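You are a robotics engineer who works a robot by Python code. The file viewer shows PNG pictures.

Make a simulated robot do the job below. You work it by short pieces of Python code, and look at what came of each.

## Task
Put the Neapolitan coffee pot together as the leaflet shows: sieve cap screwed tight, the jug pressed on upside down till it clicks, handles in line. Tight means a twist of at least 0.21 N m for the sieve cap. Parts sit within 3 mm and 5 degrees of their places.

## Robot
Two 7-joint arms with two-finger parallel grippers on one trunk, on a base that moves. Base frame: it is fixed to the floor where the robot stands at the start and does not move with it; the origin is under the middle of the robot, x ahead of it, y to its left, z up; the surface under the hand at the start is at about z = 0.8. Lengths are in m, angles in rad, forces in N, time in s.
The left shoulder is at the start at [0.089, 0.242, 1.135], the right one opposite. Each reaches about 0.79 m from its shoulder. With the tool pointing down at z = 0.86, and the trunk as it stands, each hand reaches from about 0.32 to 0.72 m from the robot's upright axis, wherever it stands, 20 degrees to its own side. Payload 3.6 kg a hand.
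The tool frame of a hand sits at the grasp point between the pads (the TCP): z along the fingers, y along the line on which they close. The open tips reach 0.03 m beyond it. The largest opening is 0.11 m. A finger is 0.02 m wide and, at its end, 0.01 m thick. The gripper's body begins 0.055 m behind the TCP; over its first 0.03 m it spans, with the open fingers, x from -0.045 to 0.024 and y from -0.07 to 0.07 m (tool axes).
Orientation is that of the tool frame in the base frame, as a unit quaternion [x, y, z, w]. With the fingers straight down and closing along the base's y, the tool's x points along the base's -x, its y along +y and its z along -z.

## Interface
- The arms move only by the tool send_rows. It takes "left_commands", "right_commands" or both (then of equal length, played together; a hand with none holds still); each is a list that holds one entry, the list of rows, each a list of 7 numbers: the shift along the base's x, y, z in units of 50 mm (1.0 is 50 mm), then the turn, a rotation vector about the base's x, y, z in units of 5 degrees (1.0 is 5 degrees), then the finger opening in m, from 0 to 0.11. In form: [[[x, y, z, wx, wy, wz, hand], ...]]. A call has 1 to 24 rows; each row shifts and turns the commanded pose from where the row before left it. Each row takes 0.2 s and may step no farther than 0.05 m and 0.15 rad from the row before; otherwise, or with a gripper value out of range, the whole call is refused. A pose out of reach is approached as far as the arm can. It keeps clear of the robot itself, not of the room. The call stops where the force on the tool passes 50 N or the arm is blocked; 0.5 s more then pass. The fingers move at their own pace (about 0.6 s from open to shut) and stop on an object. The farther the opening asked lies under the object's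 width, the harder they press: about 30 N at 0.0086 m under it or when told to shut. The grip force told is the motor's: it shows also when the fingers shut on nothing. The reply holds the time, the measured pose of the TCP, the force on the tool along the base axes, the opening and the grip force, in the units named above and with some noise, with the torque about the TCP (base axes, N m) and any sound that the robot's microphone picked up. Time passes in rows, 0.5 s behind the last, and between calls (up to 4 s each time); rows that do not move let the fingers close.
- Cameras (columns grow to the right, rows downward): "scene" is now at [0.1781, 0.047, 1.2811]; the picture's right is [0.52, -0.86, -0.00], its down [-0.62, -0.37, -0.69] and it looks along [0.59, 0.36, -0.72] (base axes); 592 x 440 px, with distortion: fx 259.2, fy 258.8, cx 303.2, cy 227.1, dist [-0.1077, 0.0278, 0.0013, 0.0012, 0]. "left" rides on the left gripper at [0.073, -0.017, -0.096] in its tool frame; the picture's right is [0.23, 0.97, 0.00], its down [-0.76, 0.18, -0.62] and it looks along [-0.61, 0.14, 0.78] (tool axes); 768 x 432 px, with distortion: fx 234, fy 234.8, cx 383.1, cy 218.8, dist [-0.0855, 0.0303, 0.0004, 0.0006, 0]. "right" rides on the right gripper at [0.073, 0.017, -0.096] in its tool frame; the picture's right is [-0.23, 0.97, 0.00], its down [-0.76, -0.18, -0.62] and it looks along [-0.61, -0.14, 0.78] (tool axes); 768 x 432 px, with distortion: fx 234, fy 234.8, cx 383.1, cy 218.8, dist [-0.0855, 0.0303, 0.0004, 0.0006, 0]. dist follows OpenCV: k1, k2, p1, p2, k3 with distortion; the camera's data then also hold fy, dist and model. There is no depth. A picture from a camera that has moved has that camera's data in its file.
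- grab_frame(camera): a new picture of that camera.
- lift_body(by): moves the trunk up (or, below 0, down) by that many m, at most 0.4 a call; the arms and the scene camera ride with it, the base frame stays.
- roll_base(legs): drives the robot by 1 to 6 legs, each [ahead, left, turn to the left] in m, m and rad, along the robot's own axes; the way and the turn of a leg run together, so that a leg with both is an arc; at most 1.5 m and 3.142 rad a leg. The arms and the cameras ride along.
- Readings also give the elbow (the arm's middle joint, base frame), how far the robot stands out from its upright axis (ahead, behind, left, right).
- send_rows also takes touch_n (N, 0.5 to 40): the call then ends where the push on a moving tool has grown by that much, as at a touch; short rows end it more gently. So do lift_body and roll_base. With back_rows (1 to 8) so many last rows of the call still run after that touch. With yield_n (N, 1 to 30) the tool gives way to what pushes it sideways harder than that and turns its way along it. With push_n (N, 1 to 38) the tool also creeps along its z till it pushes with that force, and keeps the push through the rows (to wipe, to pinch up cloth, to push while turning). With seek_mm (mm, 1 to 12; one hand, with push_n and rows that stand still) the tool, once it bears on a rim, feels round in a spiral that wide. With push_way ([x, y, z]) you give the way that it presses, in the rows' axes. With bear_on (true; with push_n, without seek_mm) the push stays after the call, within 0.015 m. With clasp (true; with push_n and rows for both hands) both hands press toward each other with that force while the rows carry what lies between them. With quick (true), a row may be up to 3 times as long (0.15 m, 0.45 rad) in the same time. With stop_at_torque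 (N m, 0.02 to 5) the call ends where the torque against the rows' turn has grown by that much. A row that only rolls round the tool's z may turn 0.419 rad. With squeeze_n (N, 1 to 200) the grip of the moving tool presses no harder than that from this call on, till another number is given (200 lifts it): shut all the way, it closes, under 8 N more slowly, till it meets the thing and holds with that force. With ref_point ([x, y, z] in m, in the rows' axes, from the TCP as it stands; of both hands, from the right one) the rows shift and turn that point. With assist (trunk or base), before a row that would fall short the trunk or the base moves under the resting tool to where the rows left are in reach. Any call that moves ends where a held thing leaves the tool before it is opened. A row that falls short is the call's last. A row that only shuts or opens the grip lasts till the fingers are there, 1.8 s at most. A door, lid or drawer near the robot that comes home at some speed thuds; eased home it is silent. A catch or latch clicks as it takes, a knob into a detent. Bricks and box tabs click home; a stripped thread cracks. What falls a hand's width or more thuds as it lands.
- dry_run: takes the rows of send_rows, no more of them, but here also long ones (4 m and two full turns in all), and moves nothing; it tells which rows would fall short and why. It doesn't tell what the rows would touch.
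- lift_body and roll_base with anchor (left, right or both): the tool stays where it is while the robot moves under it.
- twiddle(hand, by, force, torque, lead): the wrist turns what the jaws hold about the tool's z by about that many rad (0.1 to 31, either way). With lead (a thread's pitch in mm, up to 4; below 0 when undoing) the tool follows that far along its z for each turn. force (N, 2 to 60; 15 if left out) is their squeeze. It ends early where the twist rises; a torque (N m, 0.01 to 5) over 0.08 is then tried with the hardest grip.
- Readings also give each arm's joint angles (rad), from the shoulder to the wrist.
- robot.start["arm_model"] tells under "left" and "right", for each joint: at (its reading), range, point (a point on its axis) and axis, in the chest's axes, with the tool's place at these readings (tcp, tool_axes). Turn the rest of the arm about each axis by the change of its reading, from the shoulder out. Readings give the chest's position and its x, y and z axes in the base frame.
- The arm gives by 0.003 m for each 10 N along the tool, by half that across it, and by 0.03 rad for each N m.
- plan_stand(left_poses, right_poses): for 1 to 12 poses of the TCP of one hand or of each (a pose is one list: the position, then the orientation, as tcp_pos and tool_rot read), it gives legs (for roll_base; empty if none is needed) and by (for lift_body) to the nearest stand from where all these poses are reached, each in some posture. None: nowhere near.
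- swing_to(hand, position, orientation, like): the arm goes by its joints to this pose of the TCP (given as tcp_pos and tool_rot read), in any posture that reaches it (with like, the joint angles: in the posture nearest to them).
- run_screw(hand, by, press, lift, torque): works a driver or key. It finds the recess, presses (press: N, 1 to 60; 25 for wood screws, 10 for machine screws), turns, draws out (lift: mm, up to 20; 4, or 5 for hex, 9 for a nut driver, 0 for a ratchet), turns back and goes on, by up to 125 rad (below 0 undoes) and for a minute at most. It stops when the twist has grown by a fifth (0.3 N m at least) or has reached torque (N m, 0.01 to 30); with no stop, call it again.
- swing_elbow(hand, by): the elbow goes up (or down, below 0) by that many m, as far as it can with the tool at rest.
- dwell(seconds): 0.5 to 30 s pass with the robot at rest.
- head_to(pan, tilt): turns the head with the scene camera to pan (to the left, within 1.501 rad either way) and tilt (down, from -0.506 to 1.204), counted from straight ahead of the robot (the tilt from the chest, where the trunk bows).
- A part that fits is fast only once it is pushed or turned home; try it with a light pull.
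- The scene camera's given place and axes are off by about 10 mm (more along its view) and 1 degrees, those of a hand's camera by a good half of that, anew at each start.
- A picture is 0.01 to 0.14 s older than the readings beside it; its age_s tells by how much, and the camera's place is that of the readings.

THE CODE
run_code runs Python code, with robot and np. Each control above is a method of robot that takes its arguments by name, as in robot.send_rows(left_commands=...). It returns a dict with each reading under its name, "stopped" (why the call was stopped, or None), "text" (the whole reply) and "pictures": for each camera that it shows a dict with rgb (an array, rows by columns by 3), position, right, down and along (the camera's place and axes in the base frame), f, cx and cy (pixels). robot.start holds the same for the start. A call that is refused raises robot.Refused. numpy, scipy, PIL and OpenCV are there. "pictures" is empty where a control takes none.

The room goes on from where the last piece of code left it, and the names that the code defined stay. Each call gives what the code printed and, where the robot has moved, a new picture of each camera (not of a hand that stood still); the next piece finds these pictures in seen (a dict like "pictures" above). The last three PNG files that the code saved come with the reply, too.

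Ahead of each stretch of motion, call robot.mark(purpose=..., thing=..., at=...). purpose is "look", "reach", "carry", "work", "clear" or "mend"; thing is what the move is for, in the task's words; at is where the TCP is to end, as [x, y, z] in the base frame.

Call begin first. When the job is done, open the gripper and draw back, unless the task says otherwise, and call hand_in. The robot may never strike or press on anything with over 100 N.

Request:
begin()

```text
The code runs in /workdir/runs/start0.
t: 0.0
left_tcp_pos: [0.3241, 0.4536, 1.1404]
left_tool_rot: [0.001, 1.0, 0.0, 0.0]
left_force: [-0.8, 0.3, -0.3]
left_torque: [0.01, -0.01, 0.0]
left_opening: 0.1101
left_gripper_force: 0.0
left_joint angles: [0.564, 2.386, -0.288, 2.009, 2.861, -1.719, 0.632]
left_elbow: [0.0332, 0.462, 1.3516]
right_tcp_pos: [0.4441, 0.041, 1.111]
right_tool_rot: [0.0, 1.0, 0.0, 0.0]
right_force: [-0.1, -0.4, 0.2]
right_torque: [-0.03, 0.01, 0.0]
right_opening: 0.1101
right_gripper_force: 0.1
right_joint angles: [2.306, 0.075, -1.696, 1.484, -1.627, 1.876, -2.375]
right_elbow: [0.3613, -0.2382, 1.2937]
trunk travel left (down, up): [-0.252, 0.511]
robot x, y, heading: [0.0011, -0.0018, 0.0]
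stands out: [0.503, 0.27, 0.532, 0.304]
chest position: [0.0706, -0.0009, 1.1394]
chest axes: [[0.981, 0.0, -0.1942], [0.0, 1.0, -0.0002], [0.1942, 0.0002, 0.981]]
head pan, tilt: [0.543, 0.81]
at 0 s; pictures: scene, right, left
```

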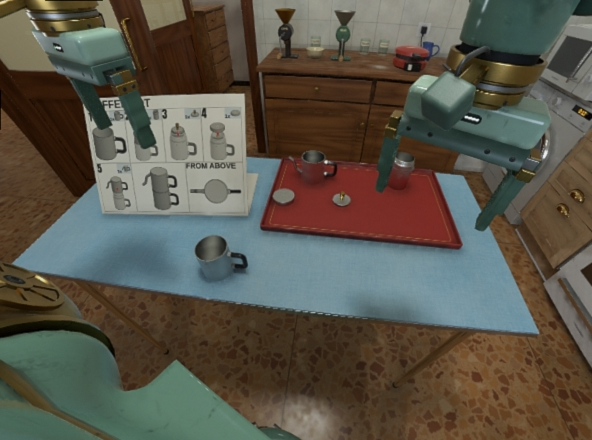

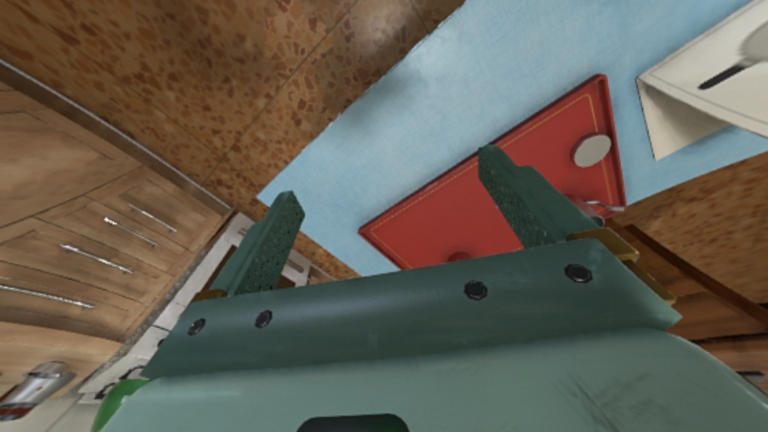

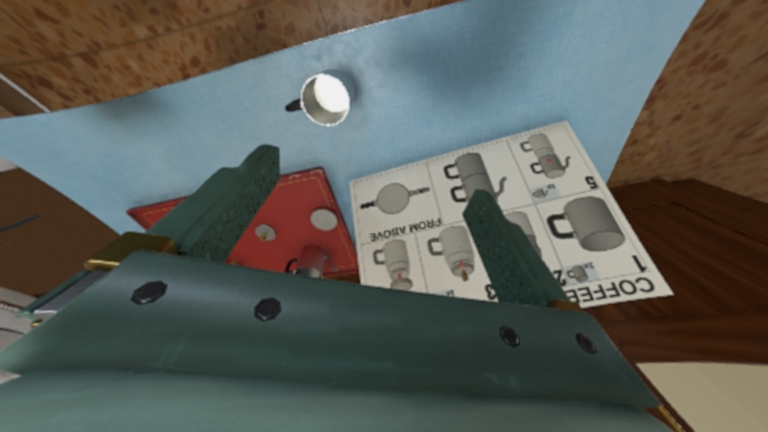

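```python
from PIL import Image
import cv2
print(robot.start.keys())
for k,v in robot.start['pictures'].items():
    print(k,{a:(b if a!='rgb' else b.shape) for a,b in v.items()})
def crop(rgb,box,s,name):
    im=Image.fromarray(np.asarray(rgb).astype(np.uint8)).crop(box)
    im=im.resize((int(im.width*s),int(im.height*s)),Image.BICUBIC); im.save(name)
P=robot.start['pictures']
crop(P['scene']['rgb'],(80,85,260,225),6,'a.png')
crop(P['scene']['rgb'],(255,135,435,225),7,'b.png')
im=Image.fromarray(P['left']['rgb']).crop((340,110,690,320)).rotate(180).resize((1400,840),Image.BICUBIC);im.save('c.png')
print(robot.start['arm_model'])
```

```text
dict_keys(['stopped', 'text', 't', 'left_tcp_pos', 'left_tool_rot', 'left_force', 'left_torque', 'left_opening', 'left_gripper_force', 'left_joint angles', 'left_elbow', 'right_tcp_pos', 'right_tool_rot', 'right_force', 'right_torque', 'right_opening', 'right_gripper_force', 'right_joint angles', 'right_elbow', 'trunk travel left (down, up)', 'robot x, y, heading', 'stands out', 'chest position', 'chest axes', 'head pan, tilt', 'pictures', 'arm_model'])
scene {'position': array([0.1781, 0.047 , 1.2811]), 'right': array([ 5.161e-01, -8.565e-01, -1.000e-04]), 'down': array([-0.6202, -0.3736, -0.6898]), 'along': array([ 0.5908,  0.356 , -0.724 ]), 'f': 259.2, 'cx': 303.2, 'cy': 227.1, 'fy': 258.8, 'dist': array([-0.1077,  0.0278,  0.0013,  0.0012,  0.    ]), 'model': 'radial', 'age_s': 0.11, 'rgb': (440, 592, 3)}
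right {'position': array([0.3722, 0.0592, 1.2053]), 'right': array([ 2.273e-01,  9.739e-01, -9.000e-04]), 'down': array([ 0.7613, -0.1771,  0.6238]), 'along': array([ 0.6074, -0.1425, -0.7816]), 'f': 234.0, 'cx': 383.1, 'cy': 218.8, 'fy': 234.8, 'dist': array([-0.0855,  0.0303,  0.0004,  0.0006,  0.    ]), 'model': 'radial', 'age_s': 0.112, 'rgb': (432, 768, 3)}
left {'position': array([0.2524, 0.4347, 1.2378]), 'right': array([-2.262e-01,  9.741e-01,  3.000e-04]), 'down': array([0.7622, 0.1768, 0.6227]), 'along': array([ 0.6065,  0.1411, -0.7825]), 'f': 234.0, 'cx': 383.1, 'cy': 218.8, 'fy': 234.8, 'dist': array([-0.0855,  0.0303,  0.0004,  0.0006,  0.    ]), 'model': 'radial', 'age_s': 0.117, 'rgb': (432, 768, 3)}
{'left': {'at': [0.56461, 2.38604, -0.28798, 2.00905, 2.8599, -1.71985, 0.63198], 'range': [[-1.15192, 2.96706], [-0.40143, 2.56563], [-2.56563, 2.56563], [0.03491, 2.51327], [-2.86234, 2.86234], [-2.86234, 2.86234], [-3.00197, 3.00197]], 'point': [[0.0194, 0.1734, 0.0002], [0.0194, 0.2415, 0.0002], [-0.0171, 0.3056, 0.0578], [-0.0756, 0.4614, 0.2022], [0.017, 0.4725, 0.2279], [0.2115, 0.4522, 0.2387], [0.2222, 0.4522, 0.1847]], 'axis': [[0.0, -1.0, -0.0002], [0.8445, -0.0001, 0.5355], [0.3898, -0.6856, -0.6149], [0.1122, 0.6981, -0.7072], [-0.9931, 0.1038, -0.0551], [-0.5985, -0.6992, 0.391], [-0.1943, -0.0005, 0.9809]], 'slides': [False, False, False, False, False, False, False], 'tcp': [0.2484, 0.4522, 0.0523], 'tool_axes': [[-0.9809, -0.0007, -0.1943], [-0.0008, 1.0, 0.0003], [0.1943, 0.0005, -0.9809]]}, 'right': {'at': [2.30575, 0.0754, -1.69733, 1.48283, -1.6263, 1.87623, -2.37452], 'range': [[-1.15192, 2.96706], [-0.40143, 2.56563], [-2.56563, 2.56563], [0.03491, 2.51327], [-2.86234, 2.86234], [-2.86234, 2.86234], [-3.00197, 3.00197]], 'point': [[0.0194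, -0.1739, 0.0001], [0.0194, -0.2419, 0.0001], [0.0886, -0.249, 0.0627], [0.2542, -0.2366, 0.2076], [0.2942, -0.1511, 0.2286], [0.3342, 0.0405, 0.2316], [0.3449, 0.0406, 0.1777]], 'axis': [[0.0, -1.0, -0.0002], [0.6709, 0.0002, -0.7416], [0.7395, -0.0754, 0.6689], [-0.6585, 0.1256, 0.7421], [0.2044, 0.9788, 0.0156], [-0.4924, 0.6235, -0.6072], [0.1943, 0.0003, -0.9809]], 'slides': [False, False, False, False, False, False, False], 'tcp': [0.3711, 0.0406, 0.0452], 'tool_axes': [[-0.9809, 0.0, -0.1943], [-0.0001, 1.0, 0.0003], [0.1943, 0.0003, -0.9809]]}}
at 0 s; pictures: a.png, b.png, c.png
```

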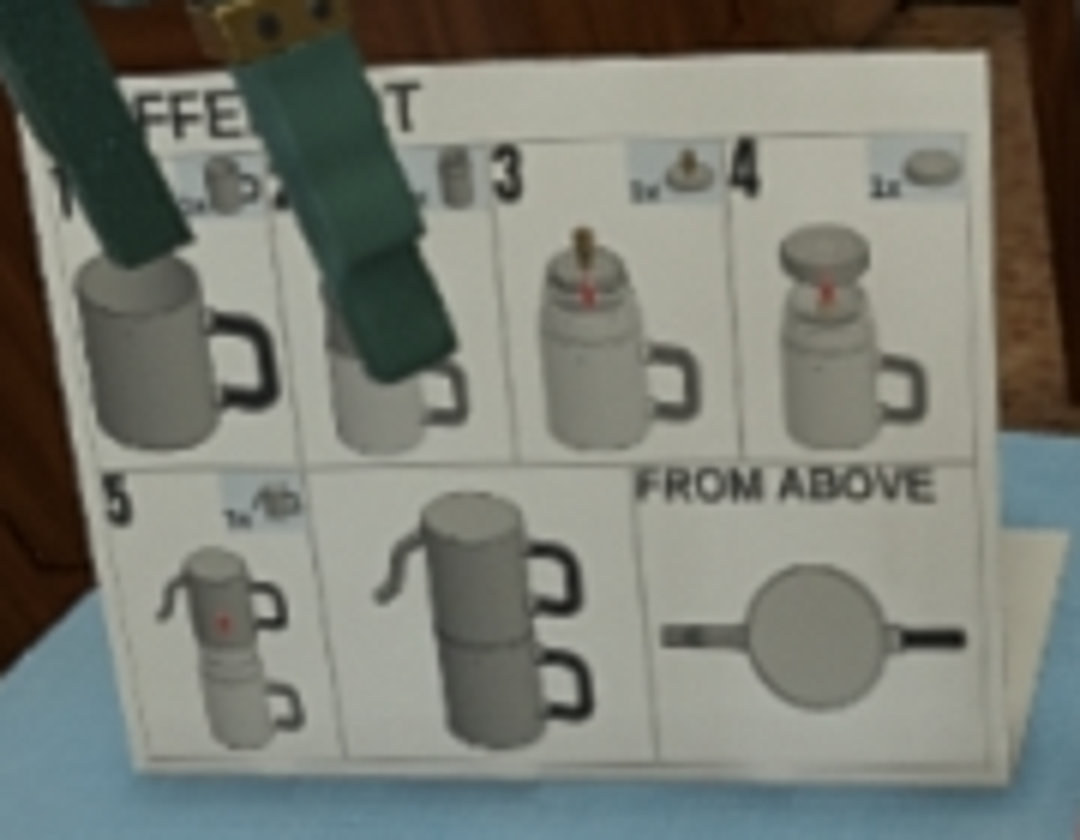

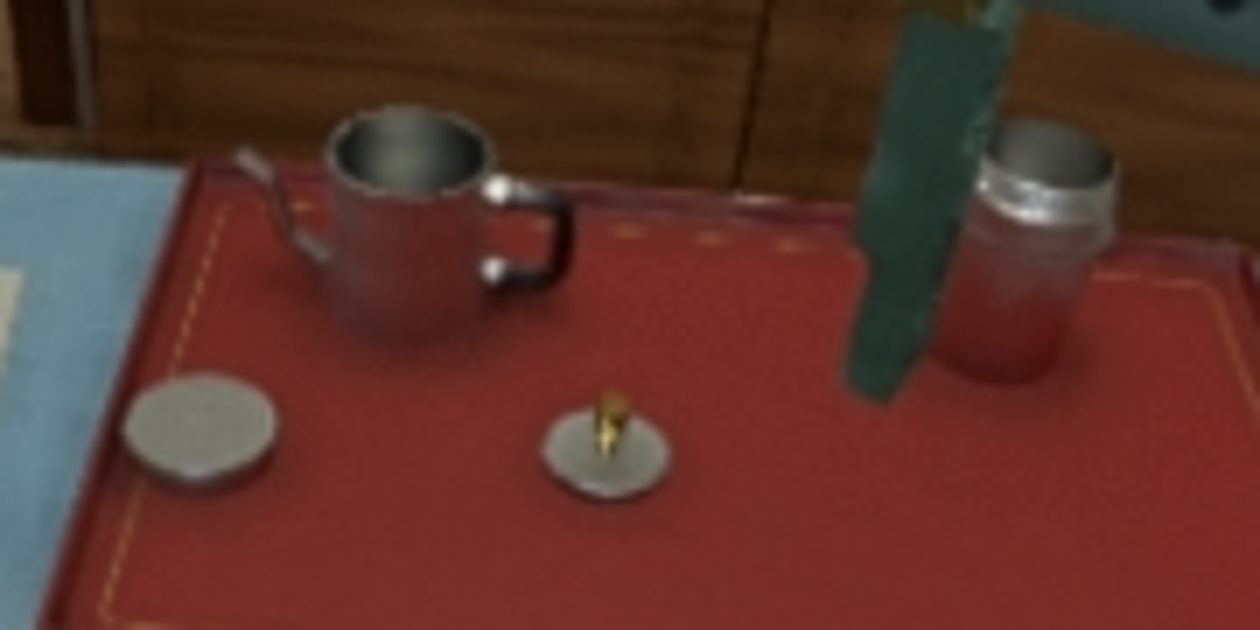

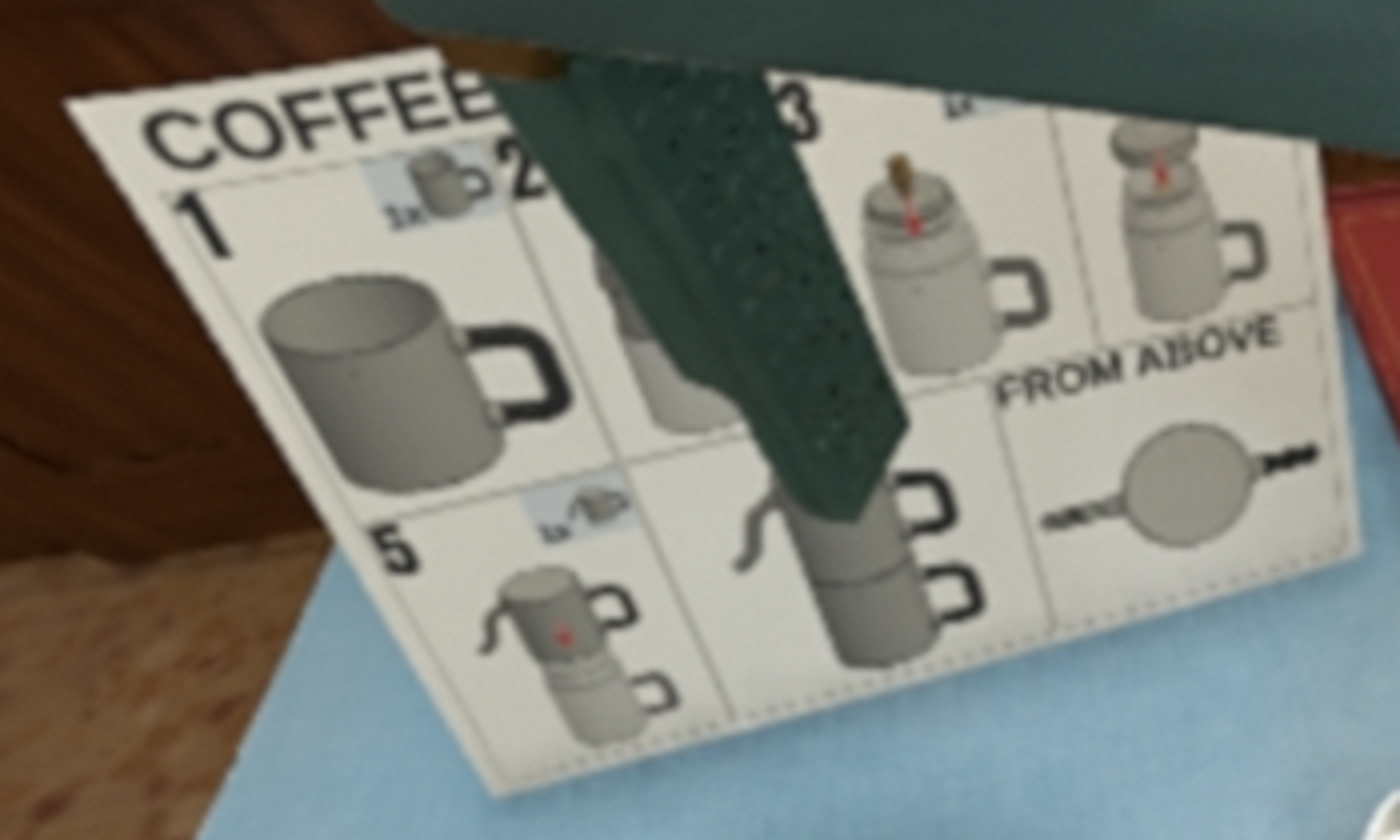

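```python
from scipy.spatial.transform import Rotation as R
def grab(cam,n=1):
    acc=None
    for i in range(n):
        r=robot.grab_frame(camera=cam)
        p=r['pictures'][cam]
        a=p['rgb'].astype(float)
        acc=a if acc is None else acc+a
    p=dict(p); p['rgb']=np.clip(acc/n+.5,0,255).astype(np.uint8); p['rgbf']=acc/n
    return p
def KK(p): return np.array([[p['f'],0,p['cx']],[0,p['fy'],p['cy']],[0,0,1.]])
def RR(p):
    M=np.array([p['right'],p['down'],p['along']]).T
    u,s,vt=np.linalg.svd(M); return u@vt
def ray(p,uv):
    q=cv2.undistortPointsIter(np.array(uv,float).reshape(-1,1,2),KK(p),np.array(p['dist']),None,None,(cv2.TERM_CRITERIA_COUNT|cv2.TERM_CRITERIA_EPS,50,1e-9)).reshape(-1,2)
    d=np.c_[q,np.ones(len(q))]@RR(p).T
    return d/np.linalg.norm(d,axis=1)[:,None]
def onz(p,uv,z):
    d=ray(p,uv); o=np.array(p['position'])
    return o+d*((z-o[2])/d[:,2])[:,None]
def proj(p,X):
    X=np.atleast_2d(X); c=(X-p['position'])@RR(p)
    x=c[:,0]/c[:,2];y=c[:,1]/c[:,2];k1,k2,p1,p2,k3=p['dist'];r2=x*x+y*y
    g=1+k1*r2+k2*r2**2+k3*r2**3
    xd=x*g+2*p1*x*y+p2*(r2+2*x*x); yd=y*g+p1*(r2+2*y*y)+2*p2*x*y
    return np.c_[p['f']*xd+p['cx'],p['fy']*yd+p['cy']]
def tri(obs):
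    A=np.zeros((3,3));b=np.zeros(3)
    for p,uv in obs:
        d=ray(p,uv)[0];M=np.eye(3)-np.outer(d,d);A+=M;b+=M@p['position']
    X=np.linalg.solve(A,b)
    return X,[np.round(proj(p,X)[0]-uv,1) for p,uv in obs]
from PIL import ImageDraw
def view(p,box,s,name,curves=(),pts=(),grid=10,gamma=1):
    a=p['rgb']
    if gamma!=1: a=(255*(a/255.)**gamma).astype(np.uint8)
    im=Image.fromarray(a).crop(box); im=im.resize((im.width*s,im.height*s),Image.BICUBIC)
    d=ImageDraw.Draw(im)
    T=lambda u,v:((u+.5-box[0])*s,(v+.5-box[1])*s)
    if grid:
        for u in range((box[0]//grid+1)*grid,box[2],grid):
            x,_=T(u,0); d.line([(x,0),(x,8)],fill='yellow'); d.text((x+2,8),str(u),fill='yellow')
            for v in range((box[1]//grid+1)*grid,box[3],grid):
                x,y=T(u,v); d.point([(x,y),(x+1,y),(x-1,y),(x,y+1),(x,y-1)],fill='yellow')
        for v in range((box[1]//grid+1)*grid,box[3],grid):
            _,y=T(0,v); d.line([(0,y),(8,y)],fill='yellow'); d.text((10,y-4),str(v),fill='yellow')
    cols=['lime','cyan','magenta','orange','white','red']
    for i,c in enumerate(curves):
        uv=proj(p,c); d.line([T(*q) for q in uv],fill=cols[i%6],width=1)
    for q in pts:
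        x,y=T(*q); d.ellipse([x-2,y-2,x+2,y+2],outline='red')
    im.save(name)
def circ(c,r,n=72,Rm=None):
    t=np.linspace(0,2*np.pi,n+1); q=np.c_[r*np.cos(t),r*np.sin(t),0*t]
    if Rm is not None: q=q@Rm.T
    return np.array(c)+q
np.set_printoptions(precision=4,suppress=True,linewidth=160)
S0=grab('scene',8);L0=grab('left',8);R0=grab('right',8)
view(S0,(180,220,260,290),14,'a.png')
view(L0,(275,60,365,135),13,'b.png')
view(S0,(260,140,360,215),13,'c.png',gamma=.7)
r=robot.grab_frame(camera='scene');print(r['text'])
```

```text
taken
at 0 s; pictures: a.png, b.png, c.png
```

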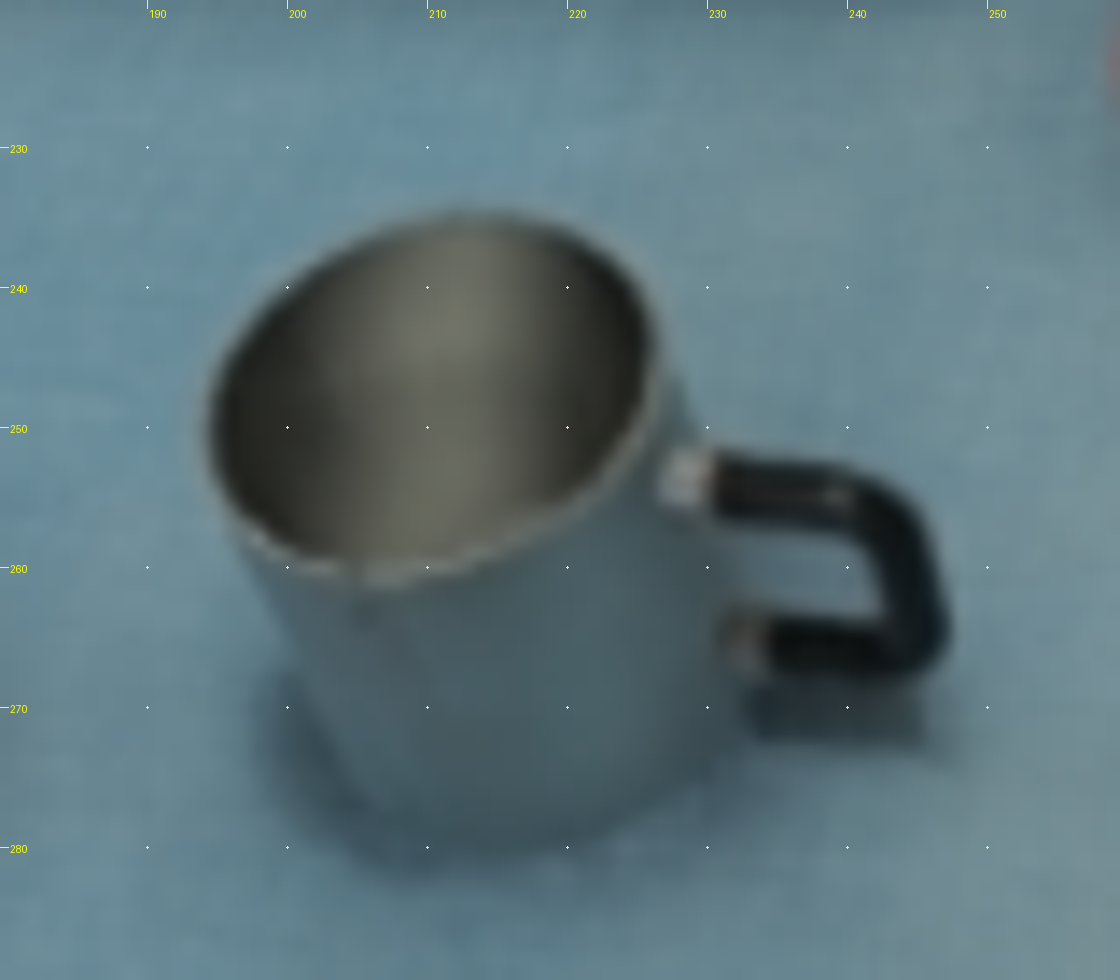

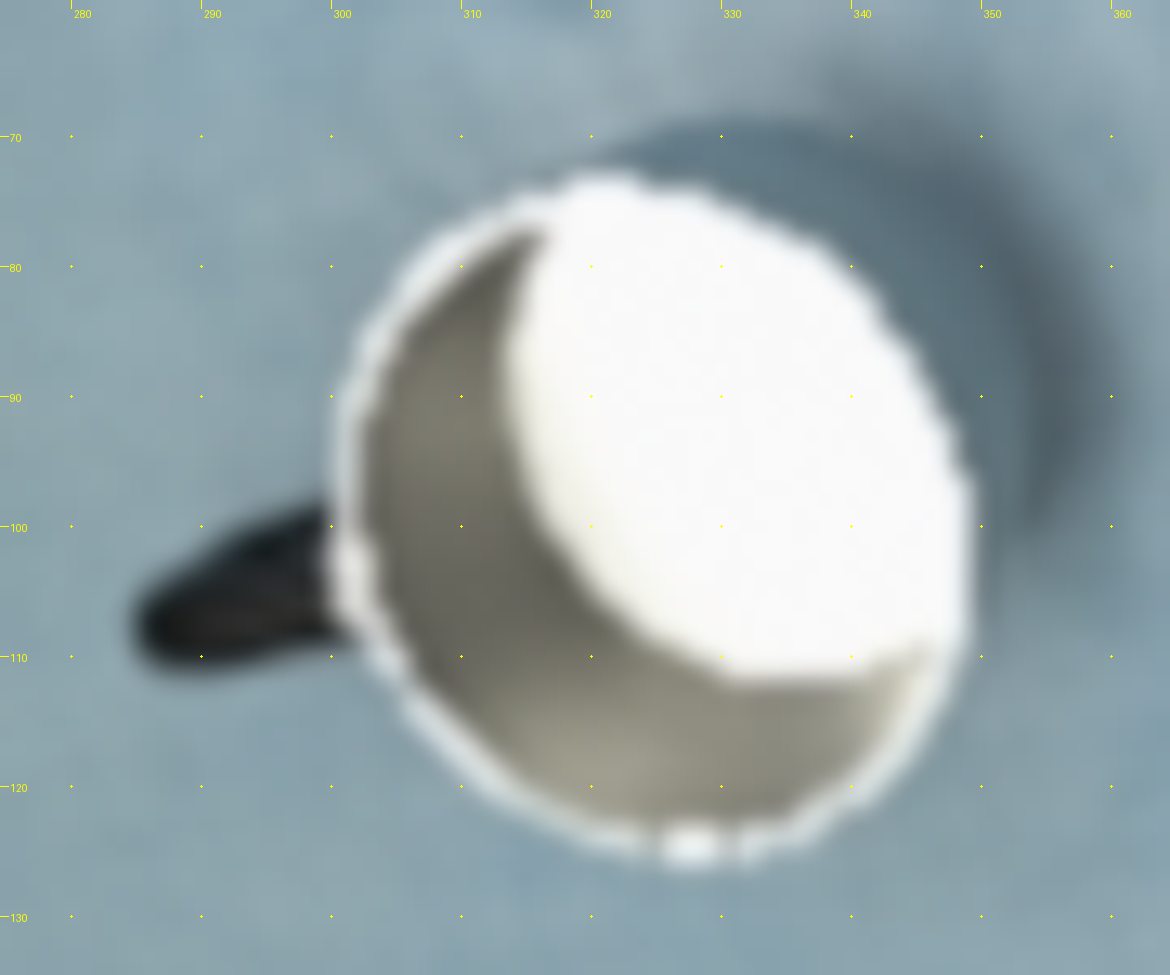

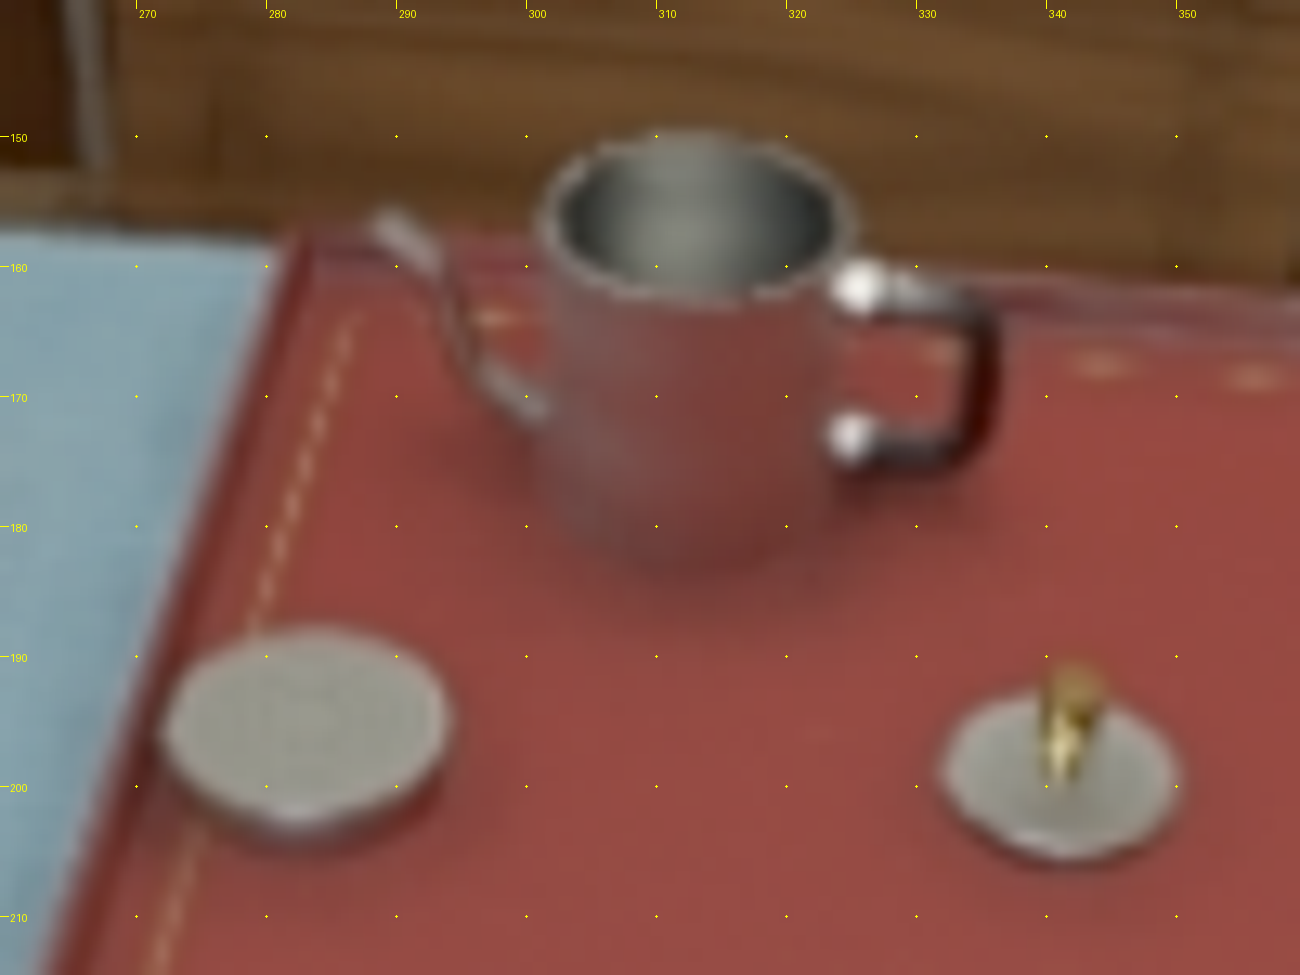

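```python
view(L0,(240,155,370,290),9,'a.png',gamma=.8)
view(R0,(540,60,680,230),7,'b.png',gamma=.8)
view(S0,(370,135,450,205),14,'c.png',gamma=.7)
```

```text
at 0 s; pictures: a.png, b.png, c.png
```

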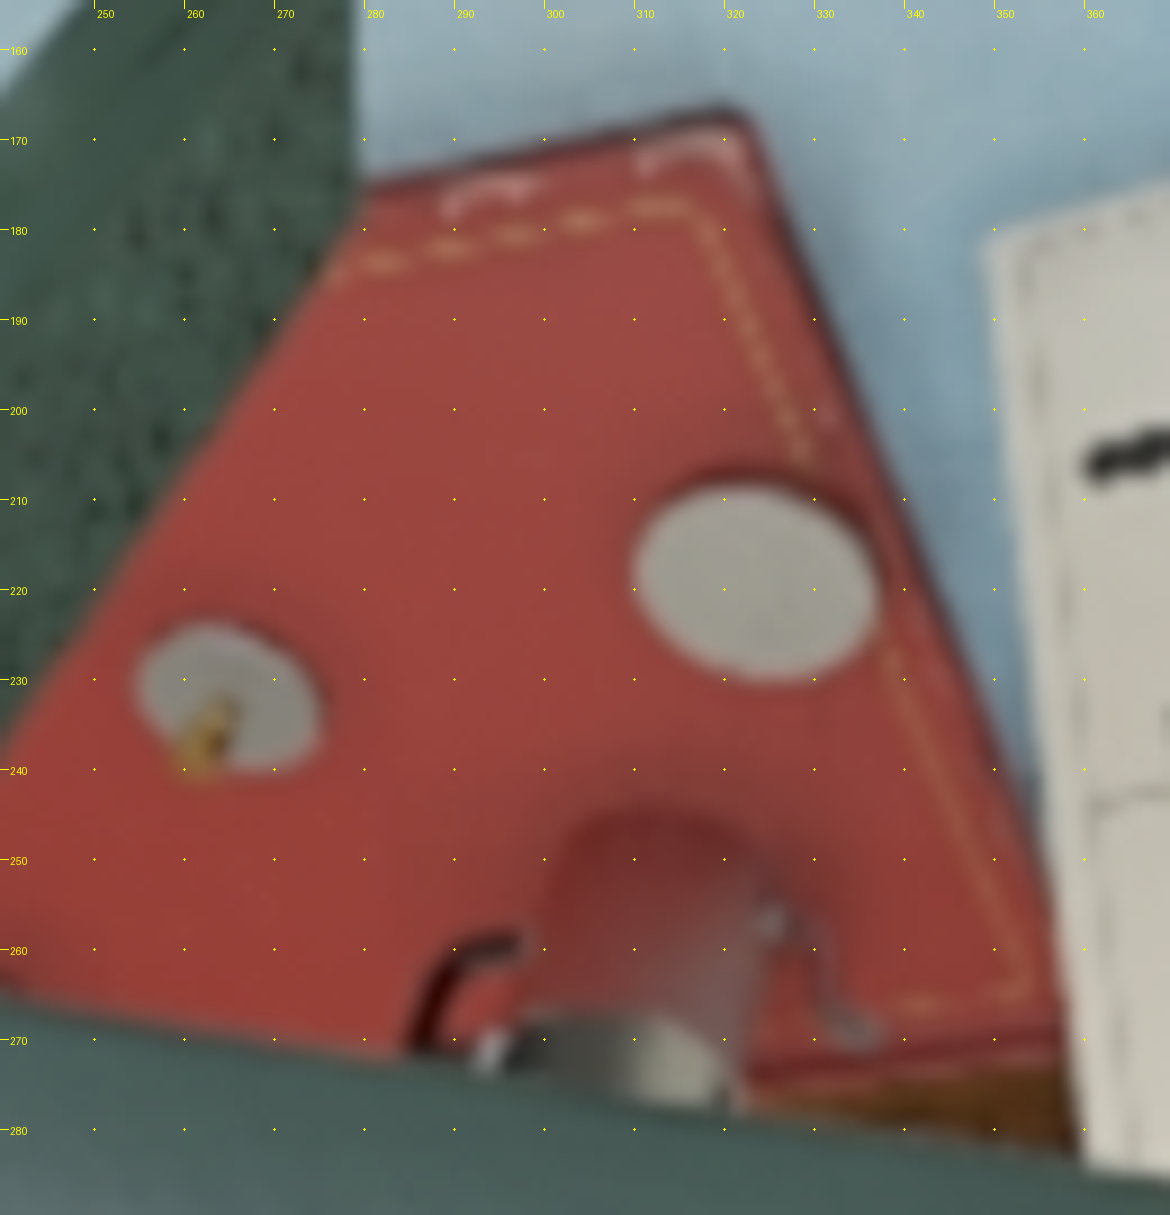

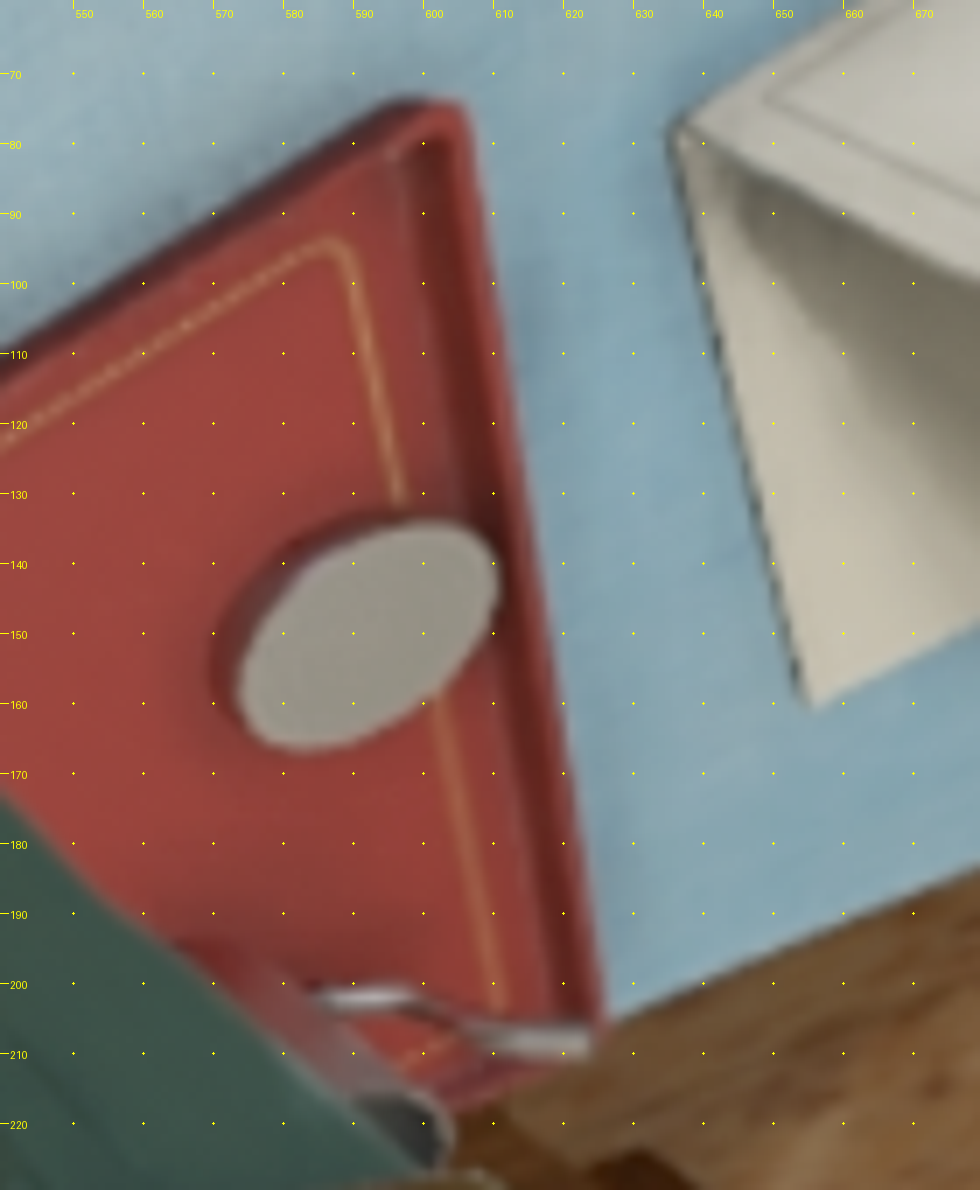

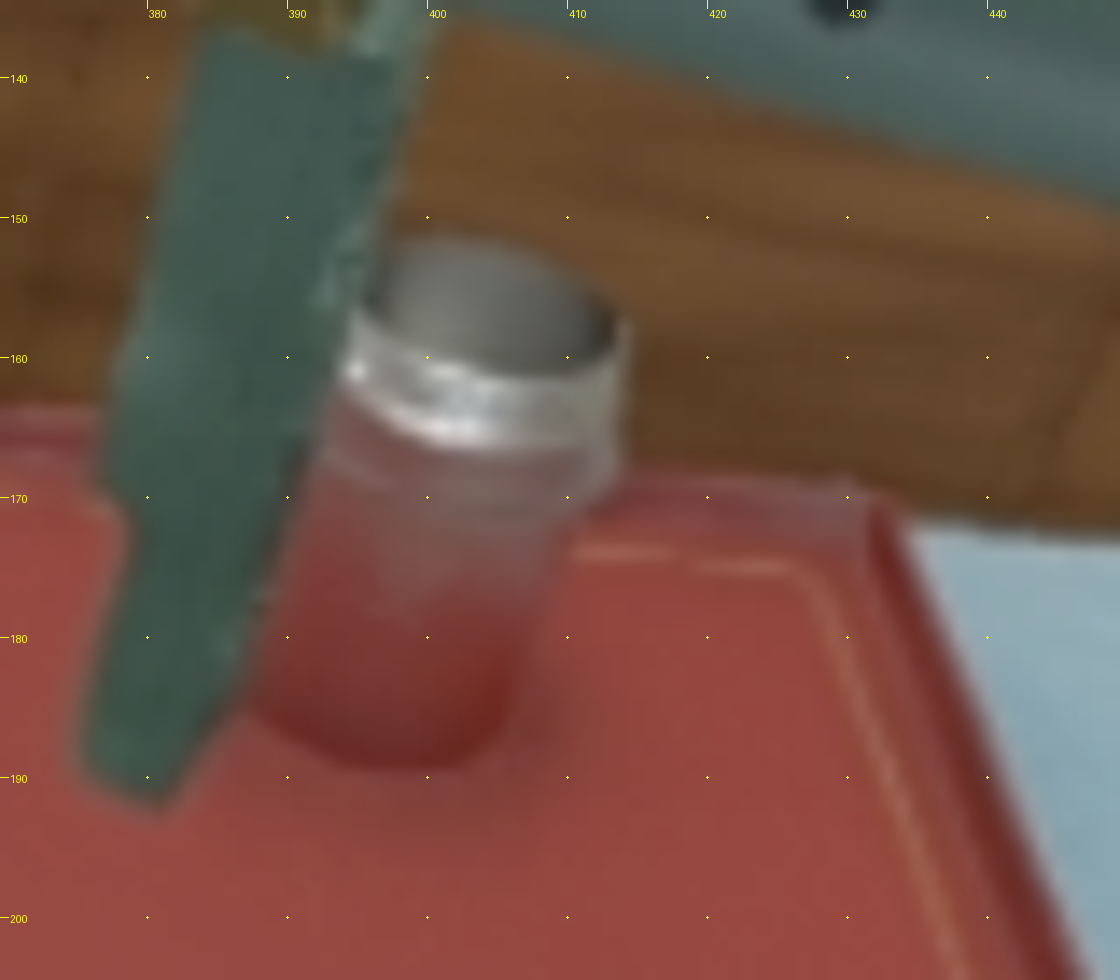

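```python
from scipy.optimize import least_squares
print('cap',tri([(S0,(283.2,195.2)),(L0,(323.6,219.3)),(R0,(592.1,150.4))]))
print('cap LR',tri([(L0,(323.6,219.3)),(R0,(592.1,150.4))]))
print('gold corner LR',tri([(L0,(317.2,176.8)),(R0,(588,93))]))
print('gold corner2 LR',tri([(L0,(354,264.6)),(R0,(611,206))]))
print('leaflet corner',tri([(L0,(348.5,180.8)),(R0,(635.8,77.5))]))
print('spout',tri([(L0,(336,269.5)),(R0,(623.5,208.5))]),tri([(S0,(289,156.5)),(L0,(336,269.5)),(R0,(623.5,208.5))]))
print('plate',tri([(S0,(341.1,199.1)),(L0,(264.9,232))]))
print('knob',tri([(S0,(342,192.2)),(L0,(261.6,238.8))]))
print('boiler rim',tri([(S0,(210.2,247.7)),(L0,(324.8,99.7))]))
print('jug mount',tri([(S0,(325.5,161.5)),(L0,(294,272))]))
view(S0,(240,140,480,260),6,'a.png',gamma=.8,grid=20)
view(R0,(340,180,520,290),7,'b.png',gamma=.8)
view(L0,(110,180,200,250),10,'c.png',gamma=.8)
```

```text
cap (array([0.6024, 0.3754, 0.8345]), [array([-3.3,  2.8]), array([-1.8,  1.8]), array([-1.2,  3.7])])
cap LR (array([0.5982, 0.3786, 0.8312]), [array([-0. , -0.3]), array([0.1, 0.3])])
gold corner LR (array([0.5043, 0.3553, 0.8149]), [array([0., 0.]), array([-0., -0.])])
gold corner2 LR (array([0.7471, 0.4687, 0.8207]), [array([ 0. , -0.1]), array([0.1, 0.1])])
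leaflet corner (array([0.4992, 0.419 , 0.8139]), [array([-0. , -0.3]), array([0.1, 0.5])])
spout (array([0.6958, 0.4248, 0.8859]), [array([ 0. , -0.4]), array([0.3, 0.5])]) (array([0.7018, 0.4215, 0.8874]), [array([-3.6,  2.5]), array([-1.7,  1.5]), array([-2.4,  4. ])])
plate (array([0.6869, 0.2368, 0.8231]), [array([-1.,  2.]), array([-0.7,  2.4])])
knob (array([0.6885, 0.2374, 0.8455]), [array([-1. ,  2.1]), array([-0.8,  2.5])])
boiler rim (array([0.3463, 0.369 , 0.8875]), [array([-3.5,  3.4]), array([-2.2,  6.5])])
jug mount (array([0.7537, 0.3225, 0.8768]), [array([-0.8,  2. ]), array([-0.7,  2.4])])
at 0 s; pictures: a.png, b.png, c.png
```

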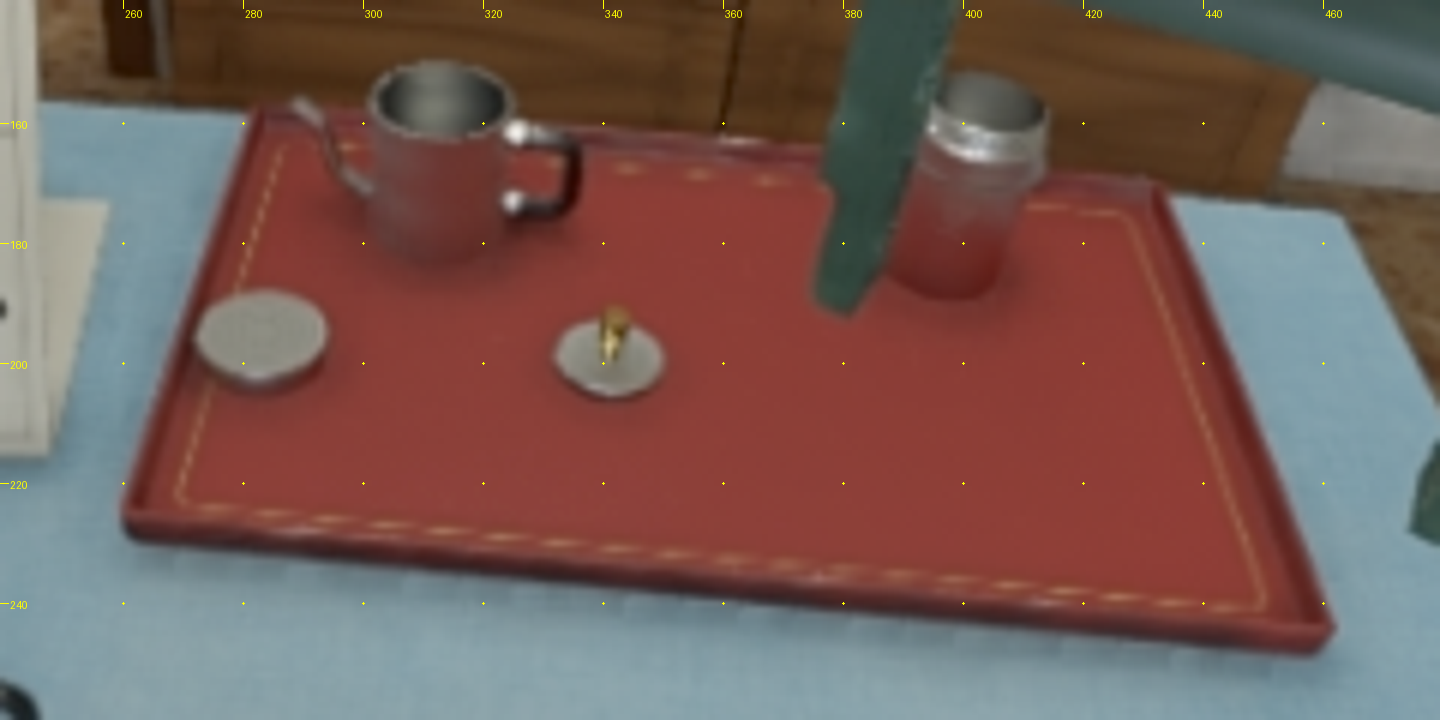

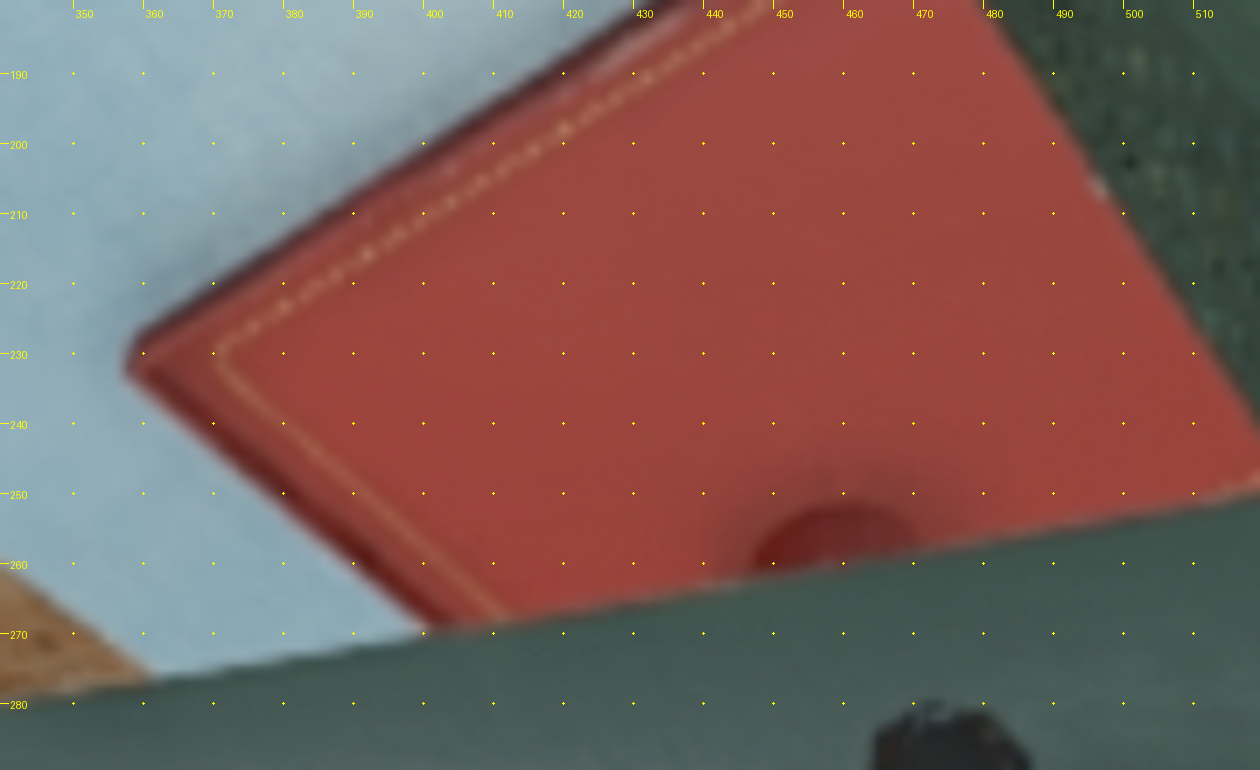

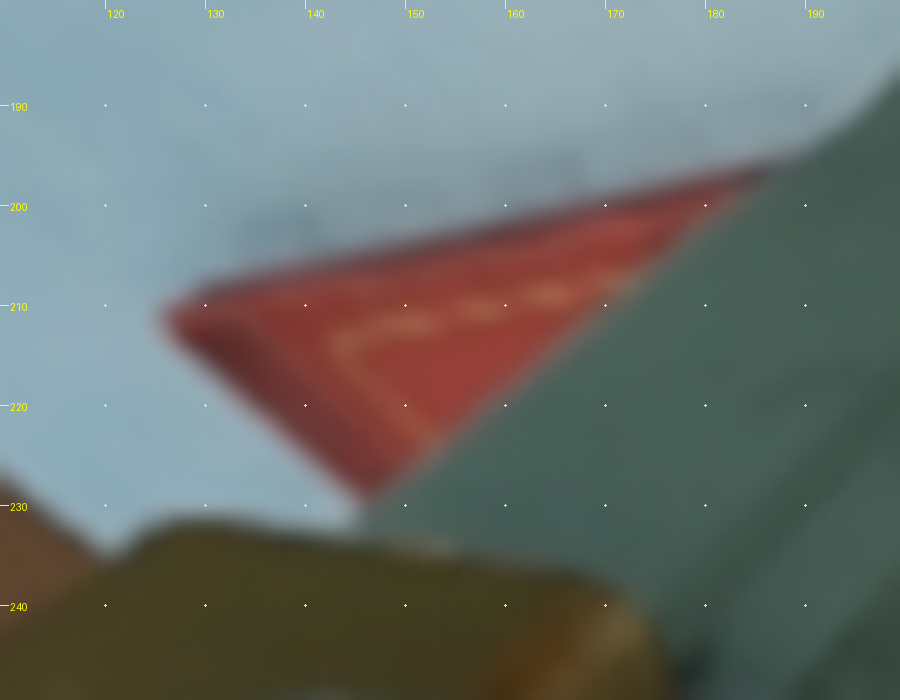

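```python
def adj(p,e):
    q=dict(p); M=RR(p); q['position']=np.array(p['position'])+M@e[:3]
    M2=M@R.from_rotvec(e[3:]).as_matrix(); q['right'],q['down'],q['along']=M2.T
    return q
cams={'S0':(S0,'s'),'L0':(L0,'l'),'R0':(R0,'r')}
obs={'cap':{'S0':(283.2,195.2),'L0':(323.6,219.3),'R0':(592.1,150.4)},
'g1':{'S0':(268.5,223.5),'L0':(317.2,176.8),'R0':(588.3,92.7)},
'g2':{'S0':(287,163.3),'L0':(354,264.6),'R0':(611,206)},
'g3':{'S0':(451,241.3),'L0':(142.3,213),'R0':(369.7,230)},
'leaf':{'S0':(247.7,215.2),'L0':(348.5,180.8),'R0':(635.8,77.5)},
'leafb':{'S0':(257.8,173),'R0':(655.3,161)},
'spout':{'S0':(289,156.5),'L0':(336,269.5),'R0':(623.5,208.5)},
'plate':{'S0':(341.1,199.1),'L0':(264.9,232)},
'knob':{'S0':(342,192.2),'L0':(261.6,238.8)},
'boiler':{'S0':(210.2,247.7),'L0':(324.8,99.7)},
'mount':{'S0':(325.5,161.5),'L0':(294,272)},
'tc':{'S0':(462,244),'L0':(125,211),'R0':(357.3,232.3)},
'tc1':{'S0':(260,225.5),'R0':(605.7,74.5)},
'tab':{'S0':(538.5,333),'R0':(257,197)},
}
names=list(obs)
X0=[tri([(cams[c][0],np.array(uv)) for c,uv in obs[n].items()])[0] for n in names]
sig={'s':np.array([.006,.006,.012,.012,.012,.012]),'l':np.array([.003,.003,.006,.007,.007,.007]),'r':np.array([.003,.003,.006,.007,.007,.007])}
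def res(x):
    E={'s':x[:6],'l':x[6:12],'r':x[12:18]};X=x[18:].reshape(-1,3);o=[]
    C={k:adj(p,E[t]) for k,(p,t) in cams.items()}
    for n,q in zip(names,X):
        for c,uv in obs[n].items(): o+=list((proj(C[c],q)[0]-uv)/.5)
    for t in E:o+=list(E[t]/sig[t])
    D=dict(zip(names,X))
    o+=[(D['g1'][2]-D['g2'][2])/.0005,(D['g1'][2]-D['g3'][2])/.0005,(D['leaf'][2]-D['leafb'][2])/.002,(D['leafb'][2]-D['tab'][2]-.002)/.002]
    return np.array(o)
s=least_squares(res,np.r_[np.zeros(18),np.ravel(X0)],loss='soft_l1')
E={'s':s.x[:6],'l':s.x[6:12],'r':s.x[12:18]};print(E,s.cost)
for n,q in zip(names,s.x[18:].reshape(-1,3)):print(n,q)
Sa=adj(S0,E['s']);La=adj(L0,E['l']);Ra=adj(R0,E['r'])
print('table',onz(Sa,[(15,263),(538,333),(463,175),(247,157)],.81))
print('leaflet',onz(Sa,[(102,214),(247.7,215)],.81))
print('leaf top', tri([(Sa,np.array((244.5,93.5))),(La,np.array((361,285)))]),tri([(Sa,np.array((82,98))),(La,np.array((674,295)))]))
```

```text
{'s': array([-0.0041,  0.0023, -0.0058, -0.0112, -0.007 , -0.0214]), 'l': array([-0.0004,  0.0006,  0.0042, -0.0011,  0.0045, -0.0059]), 'r': array([-0.0003,  0.0003, -0.0015,  0.0013, -0.0061,  0.0097])} 10.150433401641047
cap [0.6041 0.3811 0.8269]
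g1 [0.5075 0.3574 0.8134]
g2 [0.7576 0.4735 0.8134]
g3 [ 0.6995 -0.0525  0.8134]
leaf [0.5031 0.4218 0.8113]
leafb [0.6657 0.5212 0.8096]
spout [0.7047 0.4284 0.8804]
plate [0.6833 0.2429 0.8204]
knob [0.6844 0.2437 0.8433]
boiler [0.3423 0.3714 0.8802]
mount [0.7437 0.3292 0.8773]
tc [ 0.6892 -0.0756  0.8264]
tc1 [0.4826 0.3638 0.8269]
tab [ 0.561  -0.258   0.8064]
table [[ 0.0728  0.801   0.81  ]
 [ 0.5559 -0.2546  0.81  ]
 [ 1.0285 -0.0363  0.81  ]
 [ 0.7191  0.6134  0.81  ]]
leaflet [[0.2869 0.777  0.81  ]
 [0.5049 0.4247 0.81  ]]
leaf top (array([0.5634, 0.4621, 1.0595]), [array([-8. , 16.3]), array([-10. ,  25.5])]) (array([0.4285, 0.8937, 1.059 ]), [array([ 0.1, -0.1]), array([ 0.1, -0.2])])
at 0 s; pictures: none, as the robot has not moved
```

```python
def fitcirc(p,uvs,z):
    X=onz(p,uvs,z)[:,:2]
    A=np.c_[2*X,np.ones(len(X))];b=(X**2).sum(1);s=np.linalg.lstsq(A,b,rcond=None)[0]
    r=np.sqrt(s[2]+s[0]**2+s[1]**2)
    return np.array([s[0],s[1],z]),r,np.std(np.linalg.norm(X-s[:2],axis=1))
def px(box,s,pts): return np.array(pts,float)/s+np.array(box[:2])-.5
bo=px((275,60),13,[(600,172),(720,198),(840,258),(925,375),(975,520),(965,670),(885,795),(760,860),(640,860),(500,803),(400,705),(335,560),(335,420),(400,280),(480,212)])
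print('boiler',fitcirc(La,bo,.880))
capR=px((540,60),7,[(430,520),(485,545),(500,590),(470,660),(400,722),(310,752),(255,735),(237,690),(262,615),(330,552)])
print('cap',fitcirc(Ra,capR,.827))
pl=px((260,140),13,[(940,770),(975,715),(1030,692),(1150,720),(1182,775),(1150,835),(1070,860),(985,828)])
print('plate',fitcirc(Sa,pl,.818))
ju=px((260,140),13,[(535,220),(580,157),(690,127),(800,155),(858,225),(810,285),(700,308),(590,282)])
for z in (.88,.885,.89):print('jug',fitcirc(Sa,ju,z))
ins=px((370,135),14,[(355,290),(400,245),(470,232),(560,255),(625,320),(590,368),(520,380),(420,355)])
for z in (.89,.90,.91):print('ins top',fitcirc(Sa,ins,z))
insb=px((370,135),14,[(250,712),(300,748),(350,766),(410,772),(470,760),(505,725)])
print('ins bottom',fitcirc(Sa,insb,.8134))
insr=px((340,180),7,[(752,570),(765,535),(800,510),(845,502),(890,513),(918,545)])
print('ins bottom R',fitcirc(Ra,insr,.8134))
print('boiler handle',tri([(Sa,np.array((243,256))),(La,np.array((288,107.5)))]))
print(onz(Sa,[(228.5,253.3),(240,255.3)],.868),onz(Sa,[(232.5,265.3),(243,265.7)],.828))
print('jug handle',onz(Sa,[(325.5,161.5),(335,163.5)],.877))
```

```text
boiler (array([0.344 , 0.3717, 0.88  ]), np.float64(0.035205781687723044), np.float64(0.0002813722071393825))
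cap (array([0.6048, 0.3803, 0.827 ]), np.float64(0.030436589201511755), np.float64(0.00045060765784978246))
plate (array([0.6869, 0.2438, 0.818 ]), np.float64(0.02616658315280989), np.float64(0.0008778826400025022))
jug (array([0.7451, 0.3712, 0.88  ]), np.float64(0.036572614598194254), np.float64(0.0008320415387625338))
jug (array([0.738 , 0.3672, 0.885 ]), np.float64(0.03611965996479985), np.float64(0.0008217366405675566))
jug (array([0.7309, 0.3631, 0.89  ]), np.float64(0.035666705331415326), np.float64(0.0008114317423726317))
ins top (array([0.8807, 0.1431, 0.89  ]), np.float64(0.02823111664154895), np.float64(0.001002575278169224))
ins top (array([0.8626, 0.1406, 0.9   ]), np.float64(0.027514066105507915), np.float64(0.0009771105702096735))
ins top (array([0.8446, 0.1382, 0.91  ]), np.float64(0.02679701556943784), np.float64(0.0009516458622500625))
ins bottom (array([0.8478, 0.1393, 0.8134]), np.float64(0.03008108187377187), np.float64(0.00010379443946748193))
ins bottom R (array([0.8472, 0.1381, 0.8134]), np.float64(0.02959111000963415), np.float64(0.0008099318999661683))
boiler handle (array([0.3709, 0.3138, 0.8615]), [array([-0.4,  0.5]), array([-0.2,  0.9])])
[[0.3583 0.339  0.868 ]
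 [0.3672 0.316  0.868 ]] [[0.3573 0.3376 0.828 ]
 [0.3688 0.318  0.828 ]]
jug handle [[0.7438 0.3293 0.877 ]
 [0.7497 0.302  0.877 ]]
at 0 s; pictures: none, as the robot has not moved
```

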